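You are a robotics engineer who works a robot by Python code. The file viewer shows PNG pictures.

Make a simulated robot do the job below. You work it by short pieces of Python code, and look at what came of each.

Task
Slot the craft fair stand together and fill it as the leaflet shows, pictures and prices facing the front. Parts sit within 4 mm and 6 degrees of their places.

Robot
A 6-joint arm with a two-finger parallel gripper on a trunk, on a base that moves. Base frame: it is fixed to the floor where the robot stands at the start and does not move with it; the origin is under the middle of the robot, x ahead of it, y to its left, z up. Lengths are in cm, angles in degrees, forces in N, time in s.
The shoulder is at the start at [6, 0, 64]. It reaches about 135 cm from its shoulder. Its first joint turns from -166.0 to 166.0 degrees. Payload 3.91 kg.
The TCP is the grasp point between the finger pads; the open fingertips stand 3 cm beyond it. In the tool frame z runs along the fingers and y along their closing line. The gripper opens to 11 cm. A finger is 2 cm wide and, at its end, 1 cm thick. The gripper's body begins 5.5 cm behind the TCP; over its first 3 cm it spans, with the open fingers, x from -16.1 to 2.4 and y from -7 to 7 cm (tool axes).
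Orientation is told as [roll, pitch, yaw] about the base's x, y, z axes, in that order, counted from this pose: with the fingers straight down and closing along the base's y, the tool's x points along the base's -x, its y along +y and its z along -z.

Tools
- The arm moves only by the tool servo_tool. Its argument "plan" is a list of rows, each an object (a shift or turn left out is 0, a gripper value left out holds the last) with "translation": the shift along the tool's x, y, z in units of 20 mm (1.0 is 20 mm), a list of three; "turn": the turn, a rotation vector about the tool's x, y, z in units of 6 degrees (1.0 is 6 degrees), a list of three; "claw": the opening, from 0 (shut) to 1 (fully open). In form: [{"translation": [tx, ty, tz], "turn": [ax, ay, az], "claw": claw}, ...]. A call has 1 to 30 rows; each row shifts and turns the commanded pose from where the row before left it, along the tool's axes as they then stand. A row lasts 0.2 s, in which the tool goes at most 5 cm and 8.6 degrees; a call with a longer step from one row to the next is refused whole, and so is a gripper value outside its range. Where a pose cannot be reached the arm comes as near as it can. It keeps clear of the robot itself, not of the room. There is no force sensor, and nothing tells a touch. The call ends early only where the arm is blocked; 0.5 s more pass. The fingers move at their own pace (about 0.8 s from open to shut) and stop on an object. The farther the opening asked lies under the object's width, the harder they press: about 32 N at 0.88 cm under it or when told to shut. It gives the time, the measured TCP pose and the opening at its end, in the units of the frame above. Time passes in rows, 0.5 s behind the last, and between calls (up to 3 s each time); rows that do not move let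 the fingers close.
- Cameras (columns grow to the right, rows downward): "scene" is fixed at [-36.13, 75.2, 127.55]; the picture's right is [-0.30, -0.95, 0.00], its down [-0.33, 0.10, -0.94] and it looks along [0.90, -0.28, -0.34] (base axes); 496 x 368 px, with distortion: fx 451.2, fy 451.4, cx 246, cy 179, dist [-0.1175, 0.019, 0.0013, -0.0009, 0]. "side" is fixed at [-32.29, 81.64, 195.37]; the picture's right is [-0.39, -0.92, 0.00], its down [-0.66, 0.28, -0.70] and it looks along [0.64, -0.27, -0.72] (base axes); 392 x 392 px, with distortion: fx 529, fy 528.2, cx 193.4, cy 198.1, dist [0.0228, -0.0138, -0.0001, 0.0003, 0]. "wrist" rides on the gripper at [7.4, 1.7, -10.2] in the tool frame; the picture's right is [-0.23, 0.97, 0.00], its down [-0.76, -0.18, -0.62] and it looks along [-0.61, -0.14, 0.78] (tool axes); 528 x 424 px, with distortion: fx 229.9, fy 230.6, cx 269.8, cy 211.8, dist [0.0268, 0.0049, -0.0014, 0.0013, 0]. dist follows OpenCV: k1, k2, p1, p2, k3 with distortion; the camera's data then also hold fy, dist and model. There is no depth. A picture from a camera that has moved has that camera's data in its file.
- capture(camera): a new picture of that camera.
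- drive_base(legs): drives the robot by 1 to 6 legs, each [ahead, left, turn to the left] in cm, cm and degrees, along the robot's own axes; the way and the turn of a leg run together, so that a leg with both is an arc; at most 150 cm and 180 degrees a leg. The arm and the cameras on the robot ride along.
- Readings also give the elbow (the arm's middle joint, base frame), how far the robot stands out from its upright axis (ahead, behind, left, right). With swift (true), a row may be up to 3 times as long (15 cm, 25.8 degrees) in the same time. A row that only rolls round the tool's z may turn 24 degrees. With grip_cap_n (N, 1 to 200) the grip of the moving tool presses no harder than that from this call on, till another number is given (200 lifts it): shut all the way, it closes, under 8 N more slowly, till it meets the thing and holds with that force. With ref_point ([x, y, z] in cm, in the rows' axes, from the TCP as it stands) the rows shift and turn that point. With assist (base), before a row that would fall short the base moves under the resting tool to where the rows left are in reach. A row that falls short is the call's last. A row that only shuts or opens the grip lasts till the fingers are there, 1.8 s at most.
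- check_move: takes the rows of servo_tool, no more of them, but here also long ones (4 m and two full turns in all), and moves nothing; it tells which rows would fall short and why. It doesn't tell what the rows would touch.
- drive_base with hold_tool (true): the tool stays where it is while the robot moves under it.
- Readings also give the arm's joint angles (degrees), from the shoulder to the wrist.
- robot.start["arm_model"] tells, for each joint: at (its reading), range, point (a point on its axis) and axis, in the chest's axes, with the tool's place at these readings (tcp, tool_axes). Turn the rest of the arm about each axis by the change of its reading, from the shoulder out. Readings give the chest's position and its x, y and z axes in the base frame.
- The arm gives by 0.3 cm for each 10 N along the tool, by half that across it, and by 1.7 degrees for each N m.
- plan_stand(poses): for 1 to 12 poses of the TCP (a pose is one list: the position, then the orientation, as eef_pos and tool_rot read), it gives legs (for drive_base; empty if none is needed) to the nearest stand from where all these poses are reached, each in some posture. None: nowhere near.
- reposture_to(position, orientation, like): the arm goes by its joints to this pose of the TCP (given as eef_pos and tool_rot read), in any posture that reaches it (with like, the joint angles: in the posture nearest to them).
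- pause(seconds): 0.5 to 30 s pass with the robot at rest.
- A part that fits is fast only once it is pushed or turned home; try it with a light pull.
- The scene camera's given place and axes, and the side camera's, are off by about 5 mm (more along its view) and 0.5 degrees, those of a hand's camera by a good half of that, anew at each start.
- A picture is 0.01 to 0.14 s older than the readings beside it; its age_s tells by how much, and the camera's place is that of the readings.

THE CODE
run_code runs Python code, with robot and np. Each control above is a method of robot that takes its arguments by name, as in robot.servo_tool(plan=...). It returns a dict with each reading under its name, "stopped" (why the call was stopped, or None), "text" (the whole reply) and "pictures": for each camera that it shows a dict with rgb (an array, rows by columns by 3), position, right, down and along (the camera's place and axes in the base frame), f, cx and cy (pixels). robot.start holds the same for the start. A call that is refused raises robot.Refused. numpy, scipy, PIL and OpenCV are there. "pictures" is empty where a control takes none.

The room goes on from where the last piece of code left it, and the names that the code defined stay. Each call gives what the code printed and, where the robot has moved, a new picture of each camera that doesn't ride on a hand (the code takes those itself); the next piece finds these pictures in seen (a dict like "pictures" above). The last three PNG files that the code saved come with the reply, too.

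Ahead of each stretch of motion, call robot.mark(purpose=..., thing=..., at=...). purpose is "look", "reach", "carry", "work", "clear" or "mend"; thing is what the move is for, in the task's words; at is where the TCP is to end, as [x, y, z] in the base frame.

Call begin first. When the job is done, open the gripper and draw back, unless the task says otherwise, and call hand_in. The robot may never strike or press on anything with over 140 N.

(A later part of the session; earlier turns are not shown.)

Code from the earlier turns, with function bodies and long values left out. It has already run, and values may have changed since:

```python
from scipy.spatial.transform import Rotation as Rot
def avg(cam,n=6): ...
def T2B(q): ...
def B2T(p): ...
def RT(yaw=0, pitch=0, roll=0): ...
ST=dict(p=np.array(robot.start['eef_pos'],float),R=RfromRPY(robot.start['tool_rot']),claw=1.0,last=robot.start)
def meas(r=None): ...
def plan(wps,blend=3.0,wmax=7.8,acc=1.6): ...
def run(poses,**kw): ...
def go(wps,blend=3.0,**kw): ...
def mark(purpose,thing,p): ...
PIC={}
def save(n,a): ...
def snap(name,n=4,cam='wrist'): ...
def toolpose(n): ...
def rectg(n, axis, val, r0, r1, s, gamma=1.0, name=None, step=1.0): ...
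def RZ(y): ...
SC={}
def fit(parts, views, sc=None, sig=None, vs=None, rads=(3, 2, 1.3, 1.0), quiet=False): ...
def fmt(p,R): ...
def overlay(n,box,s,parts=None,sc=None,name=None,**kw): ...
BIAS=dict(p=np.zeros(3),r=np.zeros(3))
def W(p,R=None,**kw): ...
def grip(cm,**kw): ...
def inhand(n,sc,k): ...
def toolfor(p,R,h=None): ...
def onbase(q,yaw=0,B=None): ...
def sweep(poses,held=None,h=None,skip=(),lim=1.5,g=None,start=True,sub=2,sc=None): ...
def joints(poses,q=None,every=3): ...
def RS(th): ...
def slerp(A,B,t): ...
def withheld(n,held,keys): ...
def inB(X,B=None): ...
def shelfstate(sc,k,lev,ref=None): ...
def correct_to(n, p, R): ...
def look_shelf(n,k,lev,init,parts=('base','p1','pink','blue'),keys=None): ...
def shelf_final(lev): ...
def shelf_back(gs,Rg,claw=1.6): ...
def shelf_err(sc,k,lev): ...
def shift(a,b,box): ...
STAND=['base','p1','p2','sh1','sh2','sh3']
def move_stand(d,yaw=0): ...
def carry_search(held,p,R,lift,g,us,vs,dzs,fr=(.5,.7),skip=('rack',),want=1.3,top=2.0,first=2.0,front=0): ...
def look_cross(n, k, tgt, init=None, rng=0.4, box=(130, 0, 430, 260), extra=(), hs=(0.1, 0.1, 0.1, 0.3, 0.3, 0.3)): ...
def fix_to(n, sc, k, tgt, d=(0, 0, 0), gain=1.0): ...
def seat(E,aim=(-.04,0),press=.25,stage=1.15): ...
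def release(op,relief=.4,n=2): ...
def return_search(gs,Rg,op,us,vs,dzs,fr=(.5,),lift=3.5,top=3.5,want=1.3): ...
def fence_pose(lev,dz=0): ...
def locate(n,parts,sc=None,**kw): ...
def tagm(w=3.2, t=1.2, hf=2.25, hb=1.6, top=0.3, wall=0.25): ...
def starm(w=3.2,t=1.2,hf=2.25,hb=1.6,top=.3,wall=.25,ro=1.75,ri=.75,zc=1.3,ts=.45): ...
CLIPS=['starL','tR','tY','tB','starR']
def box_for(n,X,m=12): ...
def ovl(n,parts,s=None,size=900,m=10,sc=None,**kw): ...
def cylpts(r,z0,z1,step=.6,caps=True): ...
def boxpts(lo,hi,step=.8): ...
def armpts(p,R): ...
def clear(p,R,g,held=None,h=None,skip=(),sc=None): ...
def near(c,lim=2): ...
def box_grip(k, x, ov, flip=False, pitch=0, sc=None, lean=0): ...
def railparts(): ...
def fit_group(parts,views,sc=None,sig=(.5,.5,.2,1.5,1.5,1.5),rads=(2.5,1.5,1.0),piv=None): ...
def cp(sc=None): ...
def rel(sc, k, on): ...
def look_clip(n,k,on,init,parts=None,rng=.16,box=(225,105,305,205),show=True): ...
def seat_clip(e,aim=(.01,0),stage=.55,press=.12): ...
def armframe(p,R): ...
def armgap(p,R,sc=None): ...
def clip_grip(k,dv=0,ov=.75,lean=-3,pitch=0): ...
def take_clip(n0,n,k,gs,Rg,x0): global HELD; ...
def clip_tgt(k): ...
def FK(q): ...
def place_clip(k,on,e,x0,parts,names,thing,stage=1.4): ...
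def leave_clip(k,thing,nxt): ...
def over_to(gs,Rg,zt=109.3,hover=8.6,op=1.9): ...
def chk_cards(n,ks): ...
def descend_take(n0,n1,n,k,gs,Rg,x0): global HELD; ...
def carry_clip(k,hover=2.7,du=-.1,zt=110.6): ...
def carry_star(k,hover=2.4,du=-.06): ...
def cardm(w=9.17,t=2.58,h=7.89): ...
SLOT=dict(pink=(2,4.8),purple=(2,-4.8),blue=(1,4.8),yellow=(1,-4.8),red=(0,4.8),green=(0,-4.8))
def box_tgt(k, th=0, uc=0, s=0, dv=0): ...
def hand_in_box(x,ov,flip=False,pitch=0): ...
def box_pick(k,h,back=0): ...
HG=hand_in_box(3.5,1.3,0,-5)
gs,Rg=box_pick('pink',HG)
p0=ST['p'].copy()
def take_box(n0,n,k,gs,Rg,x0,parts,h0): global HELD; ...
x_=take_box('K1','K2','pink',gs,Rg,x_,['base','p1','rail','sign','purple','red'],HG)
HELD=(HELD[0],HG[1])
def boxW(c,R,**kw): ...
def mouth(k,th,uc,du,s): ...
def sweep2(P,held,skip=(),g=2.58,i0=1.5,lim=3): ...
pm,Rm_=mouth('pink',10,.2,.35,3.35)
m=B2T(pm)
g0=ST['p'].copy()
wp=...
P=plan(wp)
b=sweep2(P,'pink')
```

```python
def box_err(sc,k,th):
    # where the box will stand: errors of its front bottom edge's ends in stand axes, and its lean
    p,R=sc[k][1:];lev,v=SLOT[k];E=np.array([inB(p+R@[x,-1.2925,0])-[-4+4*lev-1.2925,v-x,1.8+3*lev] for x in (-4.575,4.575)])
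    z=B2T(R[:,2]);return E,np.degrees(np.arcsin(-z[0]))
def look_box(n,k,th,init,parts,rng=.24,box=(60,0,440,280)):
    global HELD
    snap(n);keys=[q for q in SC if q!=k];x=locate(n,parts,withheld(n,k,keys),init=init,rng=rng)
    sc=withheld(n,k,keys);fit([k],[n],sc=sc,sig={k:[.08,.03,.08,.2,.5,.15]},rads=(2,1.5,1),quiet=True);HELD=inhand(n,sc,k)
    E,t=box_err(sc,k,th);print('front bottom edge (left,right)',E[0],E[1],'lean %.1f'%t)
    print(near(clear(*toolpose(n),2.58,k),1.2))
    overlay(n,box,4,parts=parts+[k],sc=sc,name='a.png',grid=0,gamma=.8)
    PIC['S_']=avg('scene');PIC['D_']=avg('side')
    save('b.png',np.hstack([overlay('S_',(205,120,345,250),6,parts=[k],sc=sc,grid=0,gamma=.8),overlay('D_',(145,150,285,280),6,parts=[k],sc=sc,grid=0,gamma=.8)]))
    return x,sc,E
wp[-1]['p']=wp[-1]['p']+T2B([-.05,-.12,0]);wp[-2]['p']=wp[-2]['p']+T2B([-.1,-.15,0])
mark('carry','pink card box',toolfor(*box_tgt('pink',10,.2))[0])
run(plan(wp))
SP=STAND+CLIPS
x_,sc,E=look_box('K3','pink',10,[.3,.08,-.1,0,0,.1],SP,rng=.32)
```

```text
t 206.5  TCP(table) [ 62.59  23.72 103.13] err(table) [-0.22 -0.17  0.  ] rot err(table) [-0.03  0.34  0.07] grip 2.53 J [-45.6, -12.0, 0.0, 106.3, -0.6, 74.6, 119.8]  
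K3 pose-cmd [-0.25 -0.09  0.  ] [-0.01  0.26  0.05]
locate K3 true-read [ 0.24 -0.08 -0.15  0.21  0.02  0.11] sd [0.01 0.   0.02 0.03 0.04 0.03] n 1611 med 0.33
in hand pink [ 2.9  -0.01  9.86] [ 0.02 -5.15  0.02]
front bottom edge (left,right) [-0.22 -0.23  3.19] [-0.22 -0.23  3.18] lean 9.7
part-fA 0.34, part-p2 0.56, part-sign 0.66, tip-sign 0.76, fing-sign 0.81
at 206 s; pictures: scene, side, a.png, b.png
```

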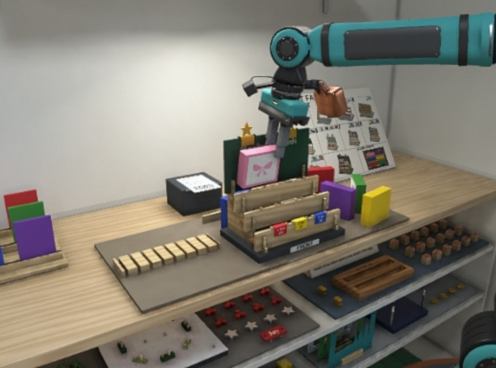

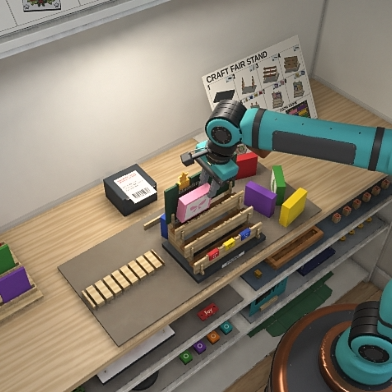

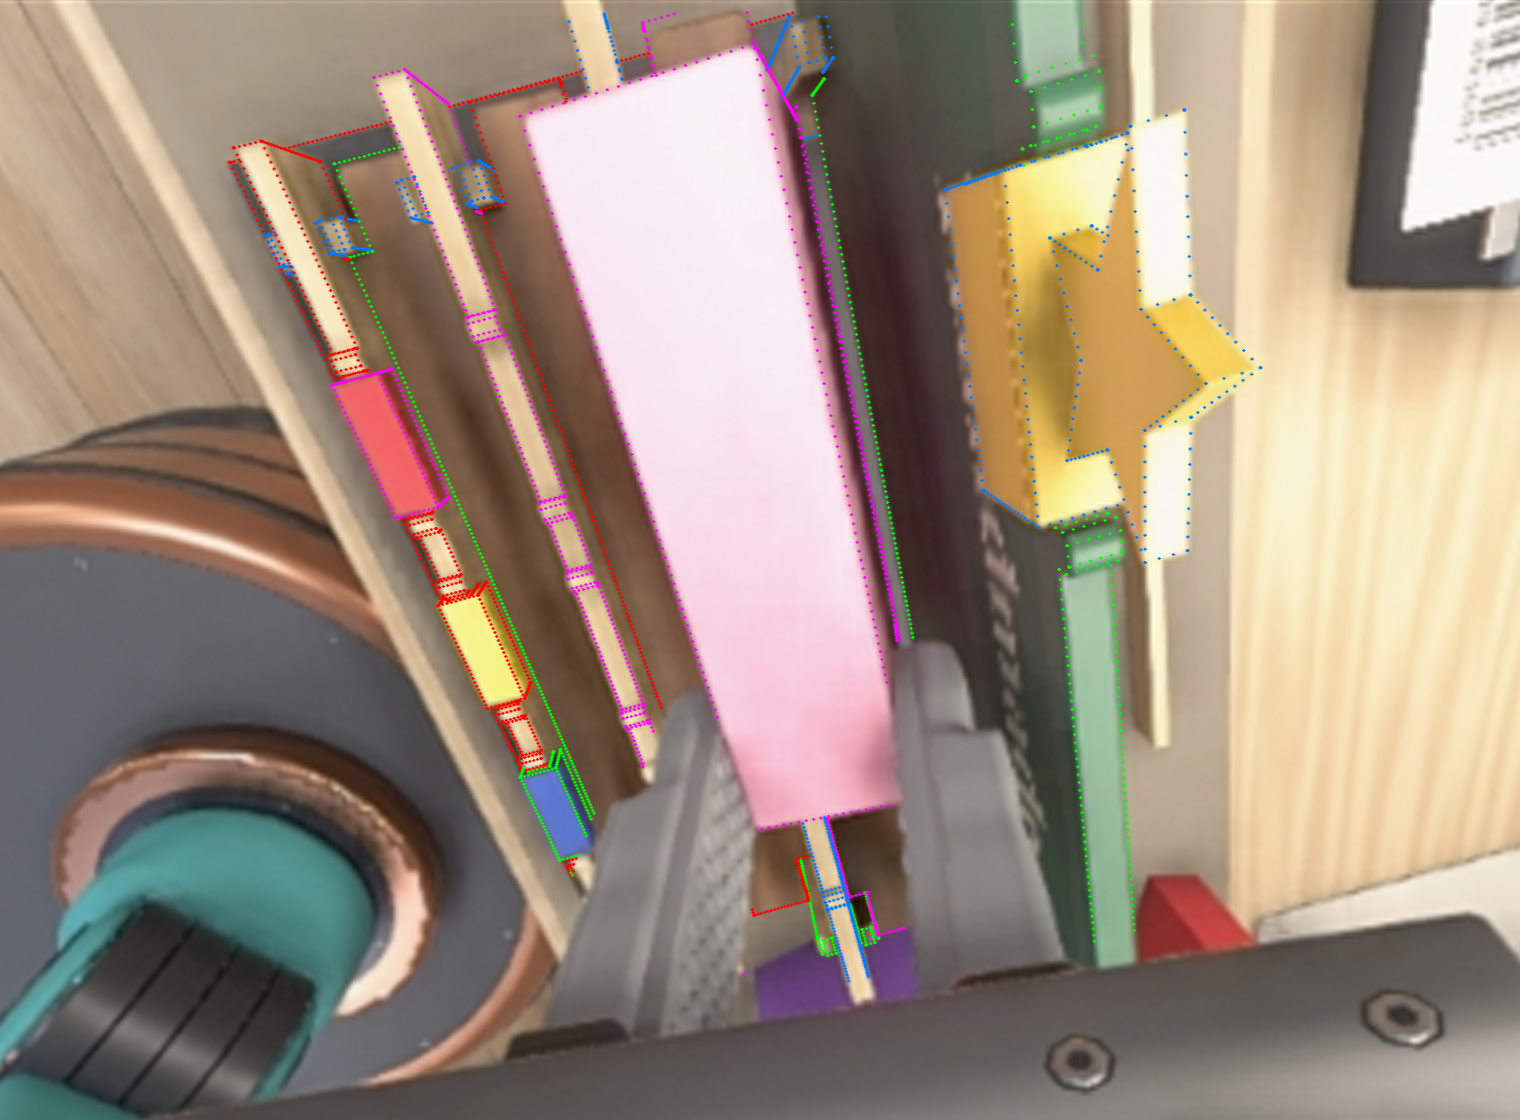

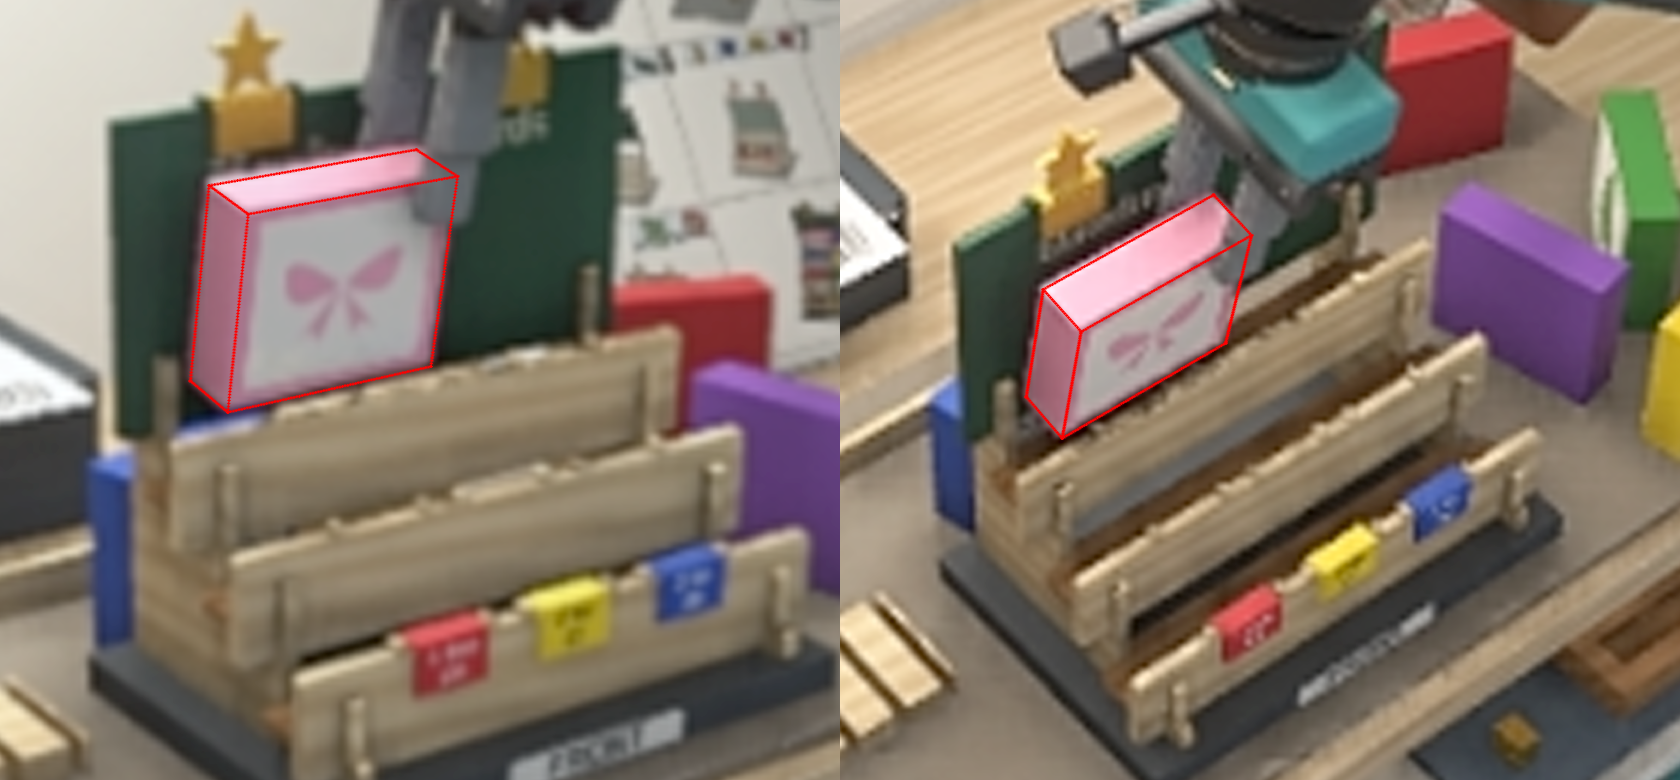

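```python
def edge_move(E,pts,th=None,t=None,vs=None):
    # move the held box's front bottom edge through (u,v,z) errors, from where it was measured
    e=E.mean(0);p=ST['p'].copy();R=ST['R'];wp=[]
    for i,q in enumerate(pts): wp.append(dict(p=p+T2B(np.array(q)-e),v=(vs or [.7]*9)[i],b=.2))
    z0=meas()[0][2];go(wp);print('asked %.2f got %.2f'%(e[2]-pts[-1][2],z0-meas()[0][2]))
mark('carry','pink card box',toolfor(*box_tgt('pink',10,.2))[0])
edge_move(E,[(-.06,-.05,2.9),(.1,0,1.6),(.2,0,.8),(.2,0,.3)],vs=[.4,.7,.7,.5])
x_,sc,E=look_box('K4','pink',10,x_,SP,rng=.16)
```

```text
t 207.9  TCP(table) [ 62.98  23.79 100.2 ] err(table) [-0.26 -0.33 -0.04] rot err(table) [-0.03  0.34  0.07] grip 2.53 J [-45.6, -11.4, 0.0, 108.9, -0.6, 71.4, 119.7]  
asked 2.89 got 2.93
K4 pose-cmd [-0.22 -0.23 -0.11] [-0.04  0.26  0.08]
locate K4 true-read [ 0.26  0.04 -0.12  0.24  0.06  0.06] sd [0.01 0.   0.01 0.02 0.03 0.03] n 1395 med 0.35
in hand pink [ 2.88 -0.02  9.87] [ 0.01 -5.26 -0.03]
front bottom edge (left,right) [ 0.23 -0.03  0.21] [ 0.22 -0.03  0.22] lean 9.7
part-sh1 0.19, part-fA 0.23, tip-sign 0.30, part-p2 0.35, fing-sign 0.35, part-sign 0.36
at 208 s; pictures: scene, side, a.png, b.png
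```

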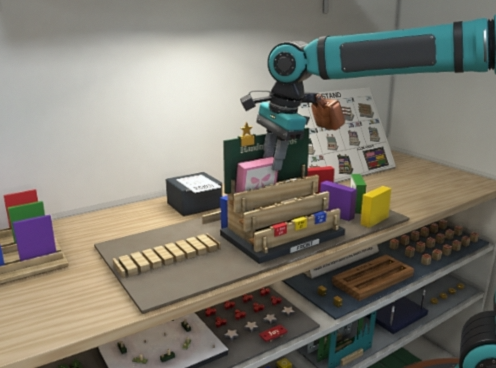

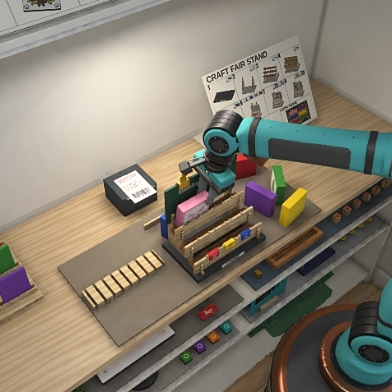

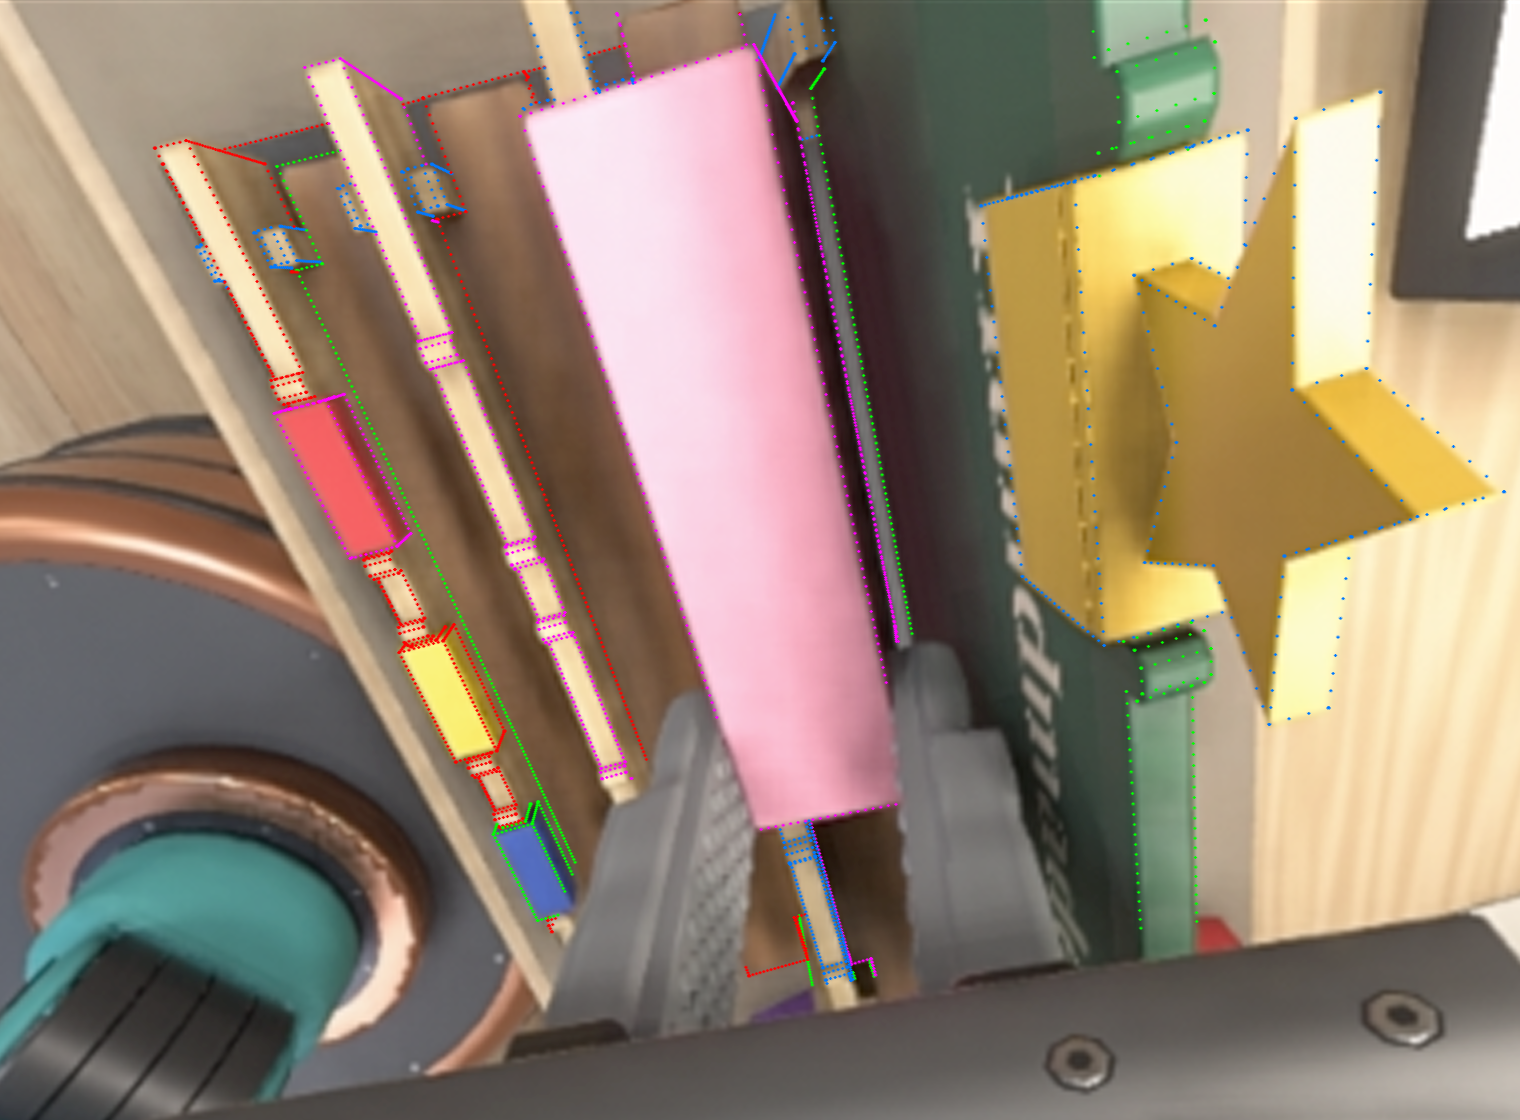

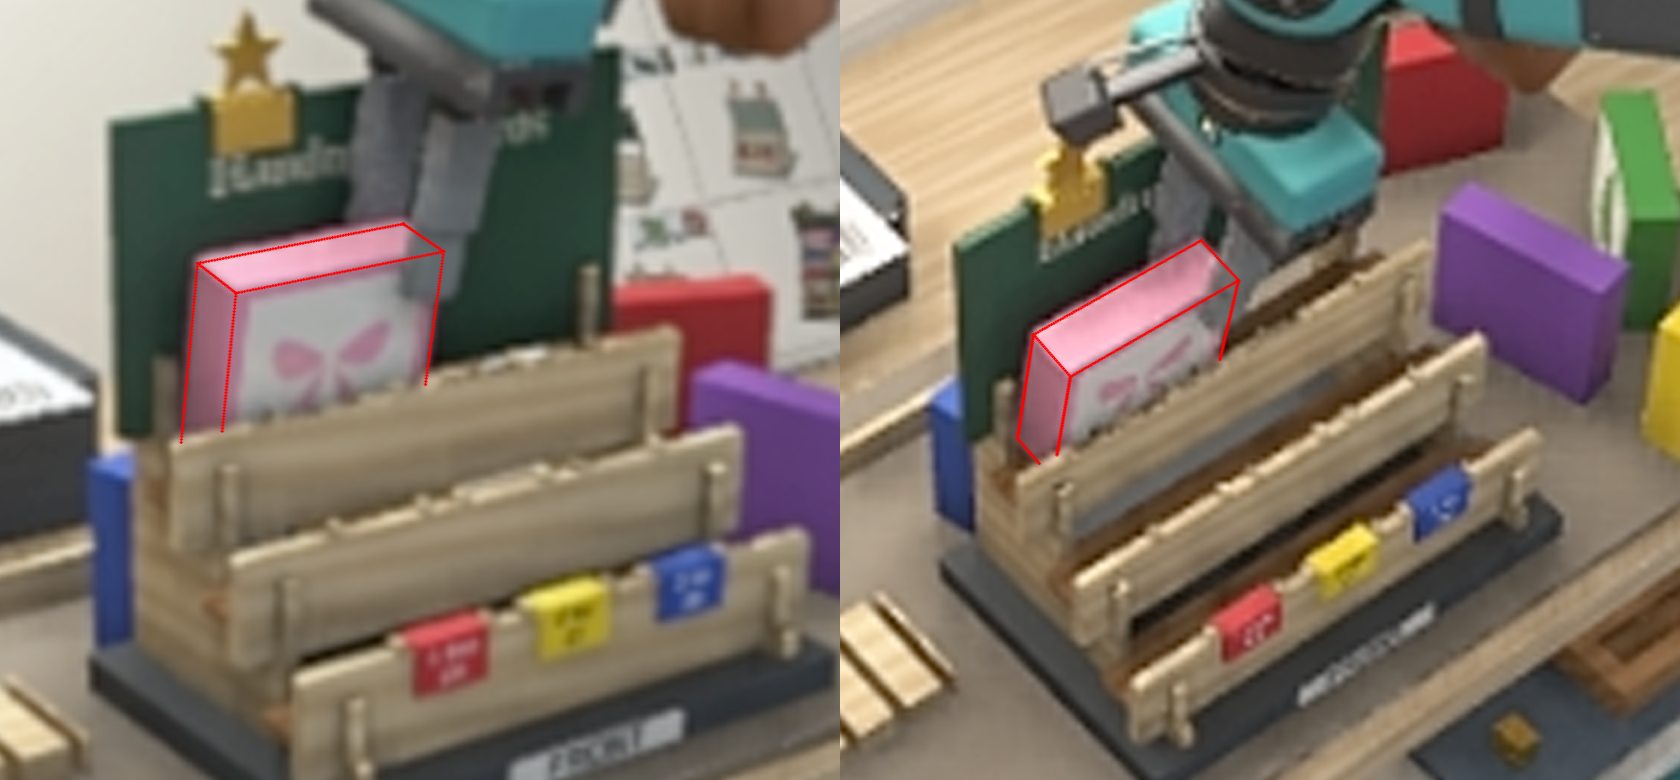

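```python
edge_move(E,[(.12,0,-.08)],vs=[.3])
def leave_box(k,thing,th,op=3.05,up=3.2):
    ax=box_tgt(k,th)[1][:,2];p0=ST['p'].copy();mark('clear',thing,p0+ax*up)
    run([(p0+[0,0,.05],ST['R'],op/11)]*2)
    go([dict(p=p0+ax*1.6,v=.7,b=0),dict(p=p0+ax*up,v=1.6)])
def check_box(n,k,init,parts,uc=.15,box=(60,0,440,280)):
    snap(n);SC[k][1:]=box_tgt(k,0,uc);x=locate(n,parts,init=init,rng=.24)
    PIC['S_']=avg('scene');PIC['D_']=avg('side')
    fit([k],[n,'S_','D_'],sig={k:[.25,.25,.05,1,.3,1.5]},rads=(4,2.5,1.5,1))
    lev,v=SLOT[k];print('centre error',inB(SC[k][1])-[-4+4*lev,v,1.8+3*lev],'rot',B2T(np.degrees(Rot.from_matrix(SC[k][2]@box_tgt(k)[1].T).as_rotvec())))
    overlay(n,box,4,parts=parts+[k],name='a.png',grid=0,gamma=.8)
    save('b.png',np.hstack([overlay('S_',(205,120,345,250),6,parts=[k],grid=0,gamma=.8),overlay('D_',(145,150,285,280),6,parts=[k],grid=0,gamma=.8)]))
    return x
leave_box('pink','pink card box',10)
x_=check_box('K5','pink',x_,SP)
```

```text
t 208.7  TCP(table) [ 62.98  24.15 100.07] err(table) [-0.14  0.    0.13] rot err(table) [-0.13  0.33  0.07] grip 2.53 J [-45.8, -11.4, 0.0, 109.1, -0.7, 71.2, 120.0]  
asked 0.30 got 0.13
t 209.4  TCP(table) [63.   23.9  99.96] err(table) [-0.12 -0.24 -0.03] rot err(table) [-0.13  0.33  0.07] grip 3.02 J [-45.7, -11.4, 0.0, 109.2, -0.7, 71.3, 119.8]  
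t 210.8  TCP(table) [ 62.47  23.98 103.1 ] err(table) [-0.1  -0.17  0.  ] rot err(table) [-0.13  0.14  0.05] grip 3.02 J [-46.0, -11.9, 0.0, 106.3, -0.7, 74.7, 120.1]  
K5 pose-cmd [-0.05 -0.16  0.07] [-0.1   0.22  0.05]
locate K5 true-read [ 0.12 -0.07 -0.19  0.17 -0.    0.1 ] sd [0.01 0.   0.02 0.03 0.04 0.03] n 2095 med 0.33
pink [64.97 27.78 90.14] [ -0.24  -0.04 -89.58] d [-0.07  0.18 -0.01 -0.24 -0.04  0.48] sd [0.04 0.02 0.03 0.18 0.28 0.18] {'K5': (229, 0.17), 'S_': (151, 0.53), 'D_': (190, 0.56)}
centre error [ 0.33  0.07 -0.01] rot [-0.04  0.24  0.48]
at 211 s; pictures: scene, side, a.png, b.png
```

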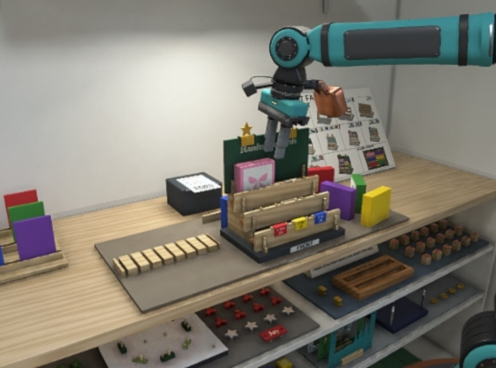

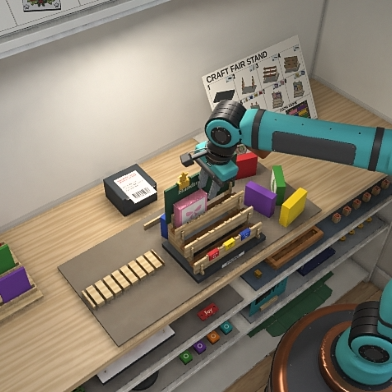

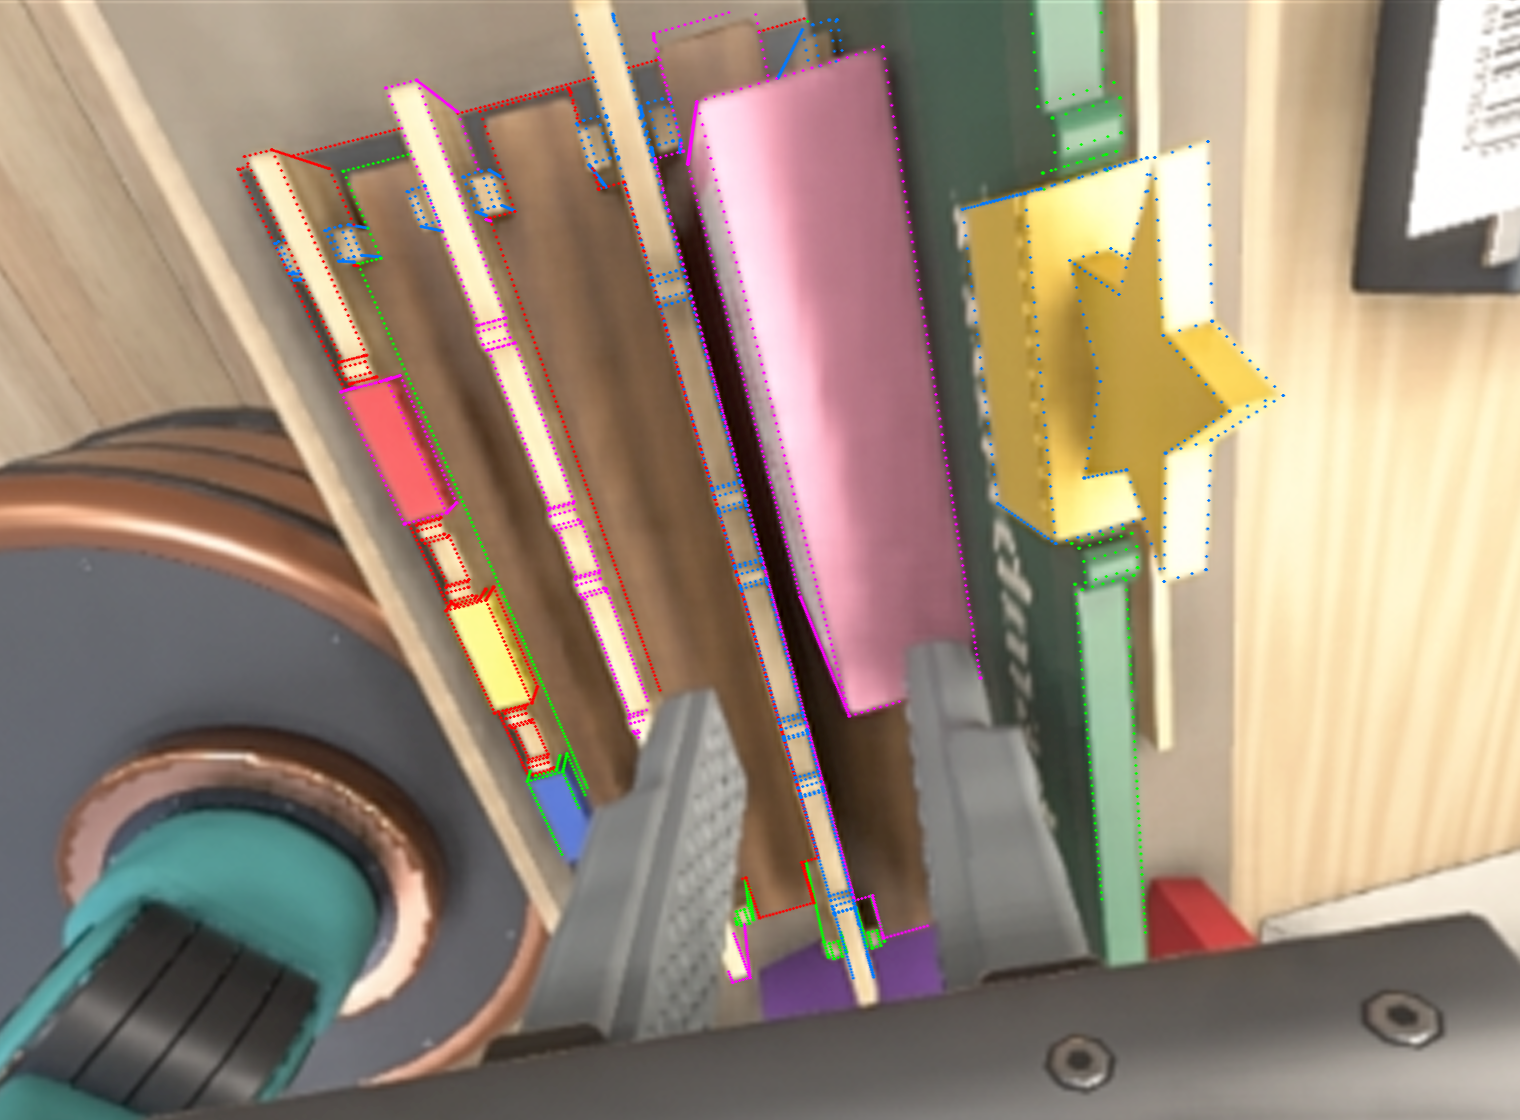

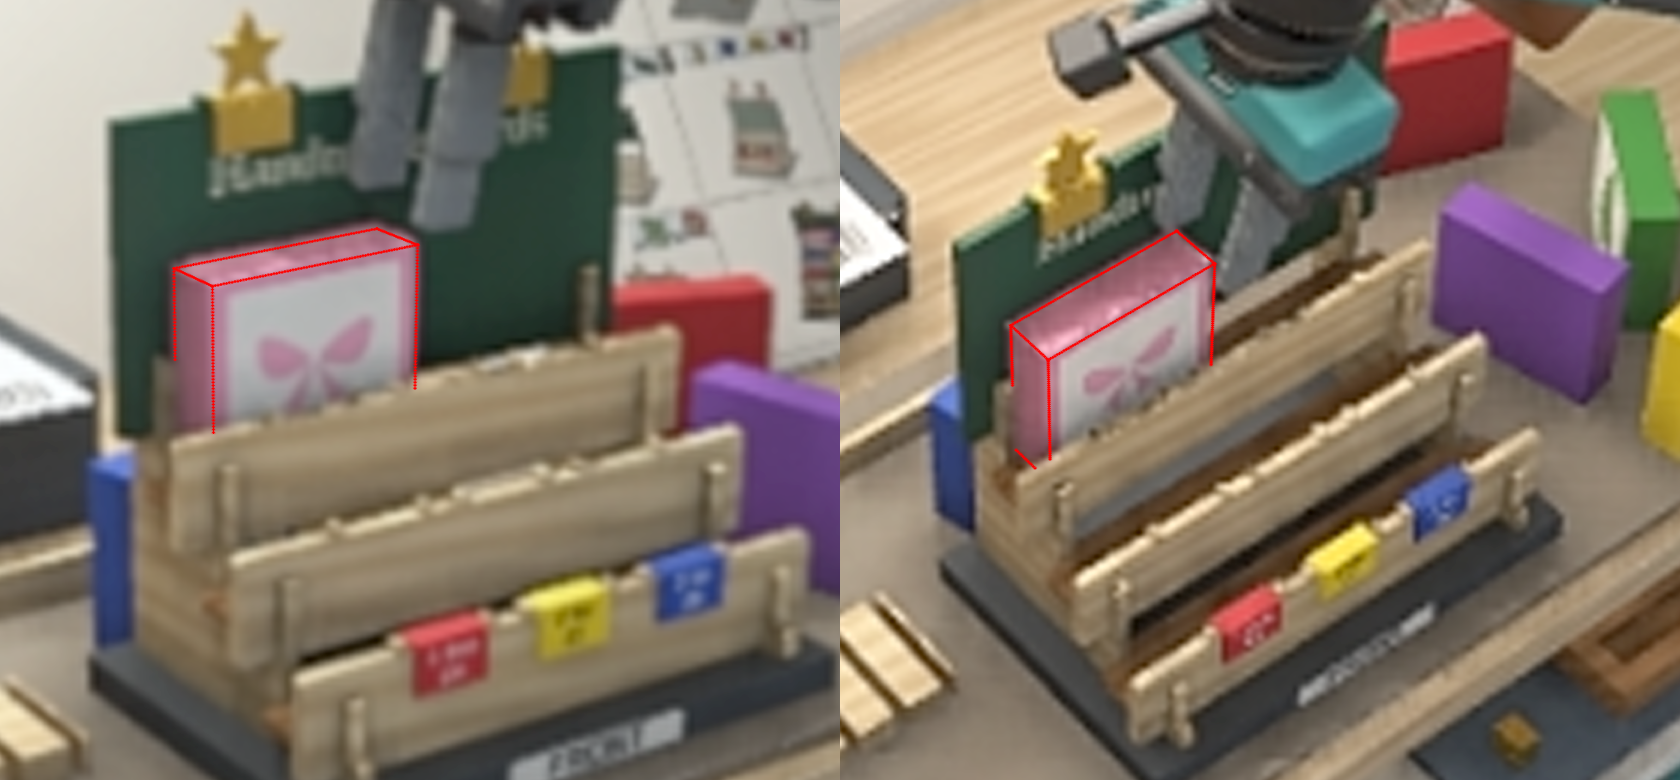

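```python
LOW=[k for k in STAND if k!='sign']+['tR','tY','tB']
for n in ['K3','K4','K5']:
    scn=withheld(n,'pink',[q for q in SC if q!='pink']) if n!='K5' else cp()
    x=locate(n,LOW,scn,init=[.25,0,-.12,0,0,.1],rng=.16)
    fit(['sign','starL','fA'],[n],sc=scn,sig={'sign':[.1,.05,.03,1,.2,.2],'starL':[.15,.2,.1,2,.3,1],'fA':[.05,.05,.03,1,.1,.1]},rads=(3,2,1))
    if n=='K5': fit(['pink'],[n],sc=scn,sig={'pink':[.2,.2,.03,.3,.1,1]},rads=(2,1.5,1))
    print(n,'edge',box_err(scn,'pink',0))
print('base',fmt(*SC['base'][1:]),[ (k,inB(SC[k][1]).round(2)) for k in STAND])
zt=B2T(SC['base'][1])[2]
save('a.png',np.vstack([rectg('K5','z',zt+15.69,(21,36),(61,68),100,gamma=.7,step=.5),rectg('K5','z',zt+10.34,(21,36),(61,68),100,gamma=.5,step=.5)]))
```

```text
locate K3 true-read [ 0.25 -0.04 -0.06  0.12  0.02  0.12] sd [0.02 0.03 0.03 0.09 0.08 0.03] n 1337 med 0.31
sign [66.65 22.78 91.67] [ -0.2   -0.   -90.02] d [ 0.07  0.01 -0.02 -0.2  -0.    0.04] sd [0.04 0.02 0.03 0.12 0.17 0.15] {'K3': (142, 0.18)}
starL [ 66.63  28.9  104.02] [ -1.18   0.27 -89.93] d [-0.04 -0.02  0.07 -1.18  0.27  0.14] sd [0.   0.01 0.03 0.21 0.13 0.24] {'K3': (174, 0.23)}
fA [62.66 22.89 88.69] [  0.14  -0.   -90.03] d [-0.01  0.02 -0.    0.14 -0.    0.03] sd [0.04 0.02 0.03 0.27 0.1  0.05] {'K3': (125, 0.16)}
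K3 edge (array([[-0.22, -0.24,  3.18],
       [-0.23, -0.24,  3.19]]), np.float64(9.721718320357732))
locate K4 true-read [ 0.29  0.1  -0.02  0.02  0.1   0.13] sd [0.01 0.02 0.02 0.08 0.07 0.03] n 1165 med 0.33
sign [66.65 22.81 91.67] [ -0.38  -0.03 -90.07] d [ 0.04  0.01 -0.02 -0.38 -0.03 -0.01] sd [0.04 0.02 0.02 0.09 0.17 0.14] {'K4': (107, 0.18)}
starL [ 66.66  28.94 104.03] [ -0.69   0.11 -89.99] d [-0.09  0.01  0.08 -0.69  0.11  0.07] sd [0.   0.01 0.02 0.19 0.12 0.19] {'K4': (158, 0.26)}
fA [62.59 22.88 88.69] [ -0.85  -0.   -90.  ] d [-0.   -0.05  0.   -0.85 -0.    0.06] sd [0.03 0.02 0.03 0.32 0.1  0.06] {'K4': (107, 0.2)}
K4 edge (array([[ 0.23, -0.03,  0.21],
       [ 0.22, -0.03,  0.22]]), np.float64(9.680533436444938))
locate K5 true-read [ 0.15 -0.02 -0.03  0.04  0.04  0.11] sd [0.02 0.02 0.03 0.08 0.07 0.03] n 1887 med 0.28
sign [66.65 22.86 91.71] [ -0.35   0.07 -90.13] d [-0.    0.01  0.02 -0.35  0.07 -0.07] sd [0.04 0.05 0.03 0.23 0.17 0.14] {'K5': (84, 0.25)}
starL [ 66.67  28.91 104.08] [ -0.58   0.1  -90.25] d [-0.06  0.02  0.13 -0.58  0.1  -0.19] sd [0.   0.01 0.03 0.28 0.14 0.24] {'K5': (171, 0.25)}
fA [62.68 22.87 88.69] [  0.5    0.01 -90.04] d [0.01 0.04 0.   0.5  0.01 0.02] sd [0.02 0.01 0.03 0.23 0.1  0.04] {'K5': (419, 0.28)}
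pink [64.99 27.83 90.15] [ -0.36  -0.05 -89.61] d [-0.05  0.02  0.01 -0.12 -0.01 -0.03] sd [0.02 0.02 0.03 0.15 0.1  0.18] {'K5': (231, 0.16)}
K5 edge (array([[0.31, 0.11, 0.  ],
       [0.39, 0.11, 0.01]]), np.float64(-0.35650200204610066))
base [60.64 22.92 82.35] [ 0.    0.   -0.06] [('base', array([0., 0., 0.])), ('p1', array([  0.02, -10.  ,   0.03])), ('p2', array([ 0.02, 10.  ,  0.03])), ('sh1', array([3.97, 0.05, 7.52])), ('sh2', array([-0.03,  0.05,  4.52])), ('sh3', array([-4.03,  0.05,  1.52])), ('fA', array([ 2.  , -0.04,  6.34])), ('fB', array([-2.  , -0.04,  3.34])), ('fC', array([-6.  , -0.04,  0.34])), ('sign', array([ 6.  , -0.06,  9.34]))]
at 211 s; pictures: a.png
```

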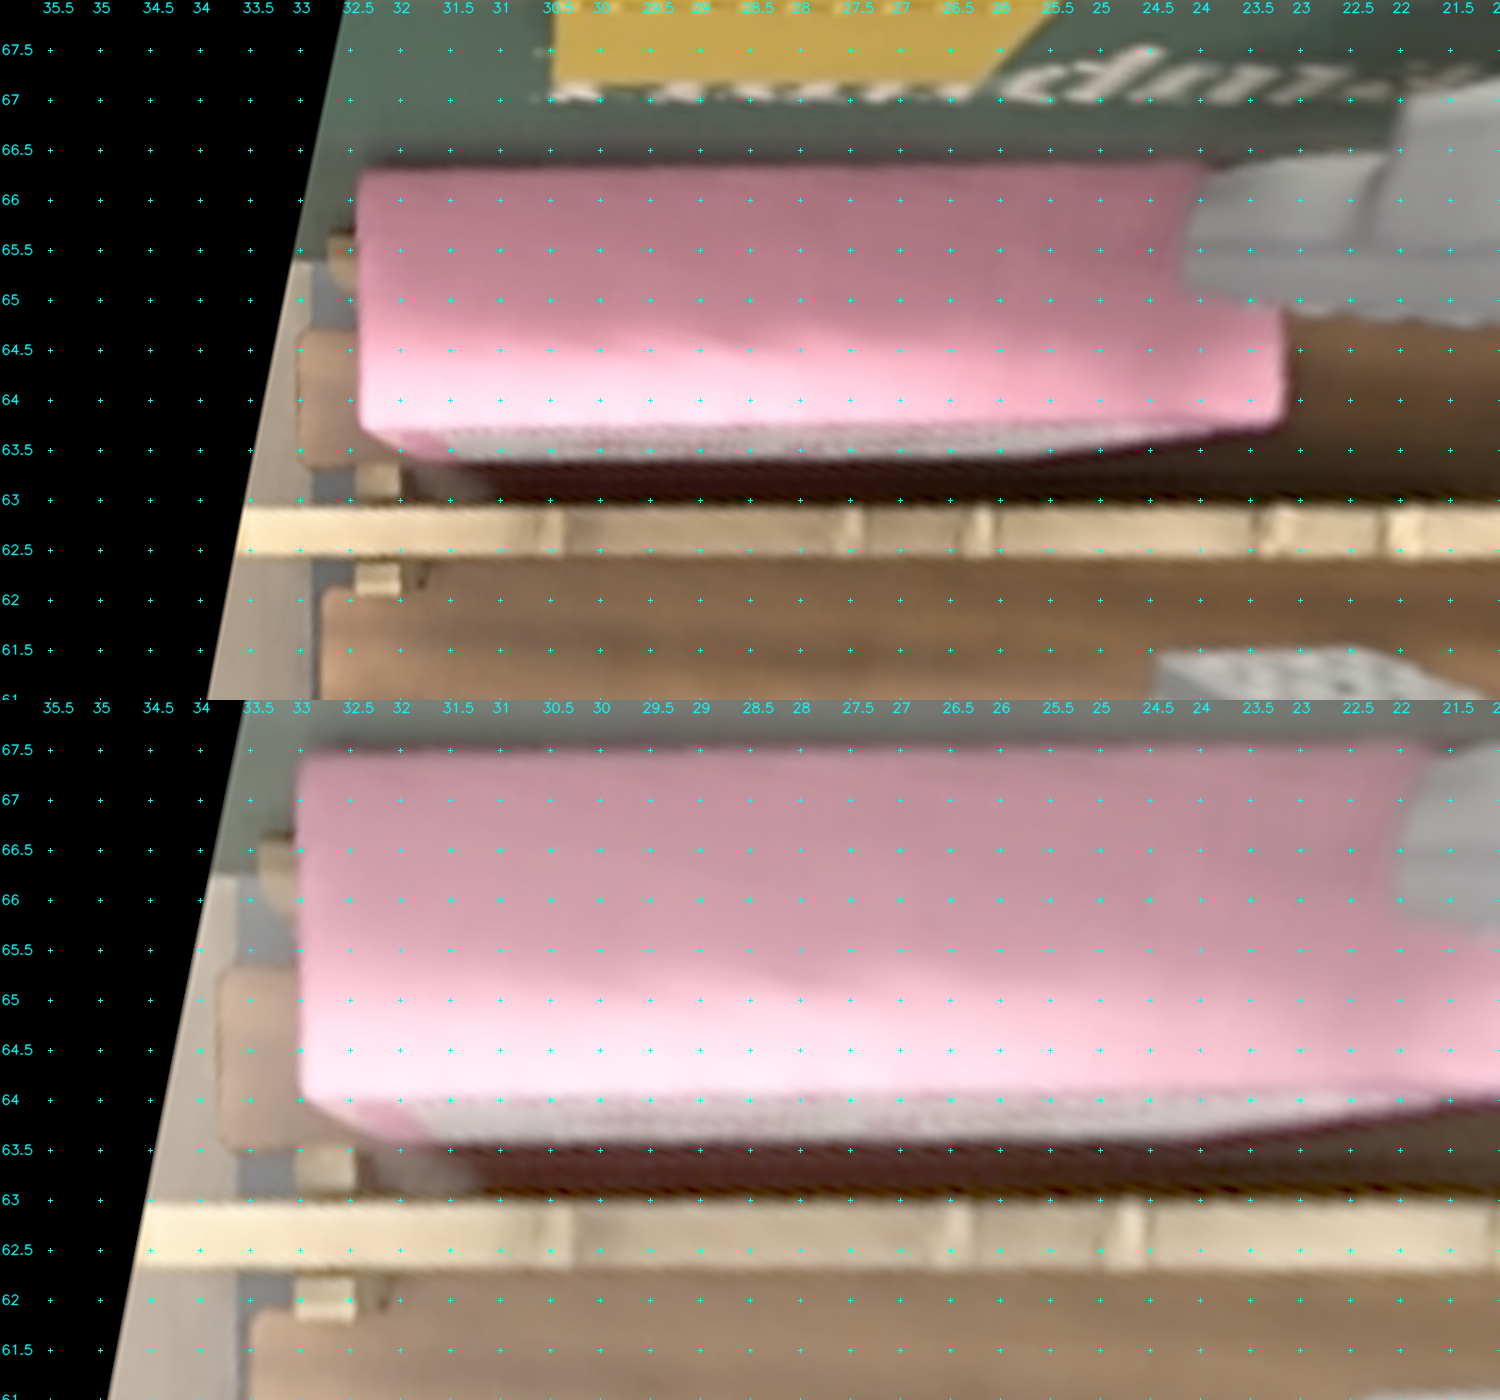

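```python
SC['pink'][1:]=box_tgt('pink',0,.38,0,.1);SC['pink'][2]=RZ(-89.6)
SC['sign'][2]=SC['sign'][2]@Rot.from_euler('x',-.3,degrees=True).as_matrix()
for k in ['starL','starR']: SC[k][1]=SC[k][1]+T2B([.04,.04,.08])
Rw=RT(.2,15);tip=onbase((4.1,4.9,14.2))[0];gw=tip-3*Rw[:,2]
print(near(clear(gw,Rw,10.4),2.5))
BIAS['p']=T2B([.05,-.05,.05]); BIAS['r']=T2B(np.radians([0,0,.1]))
wp=[W(onbase((-.6,2.8,21.8))[0],slerp(ST['R'],Rw,.55),claw=4.2/11,b=2),W(onbase((1.2,4.9,21.5))[0],Rw,claw=10.4/11,b=1.2,v=2.5),W(gw-2.6*Rw[:,2],v=1.5)]
P=plan(wp);b=sweep(P,lim=2.5,sub=3);joints(P)
for q,R,c in P: print(inB(q),round(c*11,1),near(clear(q+BIAS['p'],R,c*11),2))
```

```text
tip-pink 0.62, tip-sign 0.63, fing-pink 1.26, fing-sign 1.36, body-starL 1.62, tip-p2 2.02, body-sign 2.03
18 rows; nearest: tip-sign 0.75@0.333333, fing-sign 0.83@0.333333, tip-pink 1.10@18, tip-starL 1.73@2.33333, fing-starL 1.74@2.33333, body-starL 2.44@18
J min [-53. -12.   0. 105.  -9.  72.  38.] max [-46. -10.   0. 106.  -1.  76. 120.] step [1. 1. 0. 0. 1. 1. 7.] end [-52. -10.   0. 106.  -9.  72.  38.]
[ 1.78  1.32 20.8 ] 3.1 tip-sign 0.82, fing-sign 0.91
[ 1.49  1.51 20.92] 3.2 tip-sign 0.98, fing-sign 1.07, tip-starL 1.81, fing-starL 1.84
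[ 1.09  1.75 21.07] 3.4 tip-sign 1.23, fing-sign 1.35, fing-starL 1.82, tip-starL 1.83
[ 0.7   2.   21.22] 3.6 tip-sign 1.54, fing-sign 1.72
[ 0.31  2.25 21.38] 3.8 tip-sign 1.89
[ 0.01  2.5  21.5 ] 4.0 
[-0.15  2.75 21.58] 4.1 
[-0.2   3.   21.63] 4.6 
[-0.16  3.25 21.65] 5.4 
[-0.05  3.5  21.64] 6.1 
[ 0.11  3.74 21.62] 6.8 
[ 0.31  3.97 21.59] 7.5 
[ 0.51  4.2  21.56] 8.2 
[ 0.72  4.42 21.49] 9.0 
[ 0.97  4.63 21.38] 9.9 
[ 1.27  4.82 21.17] 10.4 
[ 1.9   4.95 20.47] 10.4 
[ 2.6   4.94 19.56] 10.4 tip-pink 1.10, tip-sign 1.32
at 211 s; pictures: none, as the robot has not moved
```

```python
mark('mend','pink card box',gw);run(P)
snap('K6');x_=locate('K6',LOW+['sign'],init=[.2,.05,-.1,0,0,.1],rng=.4)
fit(['pink'],['K6'],sig={'pink':[.2,.15,.03,.3,.1,.7]},rads=(2,1.5,1));print('edge',box_err(SC,'pink',0))
print('TCP',inB(toolpose('K6')[0]),'want',inB(gw))
overlay('K6',(100,0,480,280),4,parts=LOW+['sign','pink'],name='a.png',grid=0,gamma=.8)
```

```text
t 214.9  TCP(table) [ 63.03  27.72 101.87] err(table) [-0.21 -0.14 -0.04] rot err(table) [ 0.  -0.1 -0.1] grip 10.45 J [-52.2, -10.1, 0.0, 106.3, -9.4, 71.7, 38.3]  
K6 pose-cmd [-0.24 -0.14 -0.05] [-0.04 -0.09 -0.05]
locate K6 true-read [ 0.02 -0.09 -0.07  0.1  -0.02  0.22] sd [0.01 0.01 0.01 0.06 0.06 0.03] n 1489 med 0.26
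pink [65.02 27.88 90.19] [  0.01  -0.01 -89.42] d [-0.06 -0.    0.04  0.01 -0.01  0.18] sd [0.01 0.04 0.02 0.25 0.1  0.34] {'K6': (185, 0.18)}
edge (array([[0.33, 0.15, 0.04],
       [0.43, 0.15, 0.04]]), np.float64(0.0054605925720486856))
TCP [ 2.37  4.71 19.45] want [ 3.32  4.9  17.1 ]
at 215 s; pictures: scene, side, a.png
```

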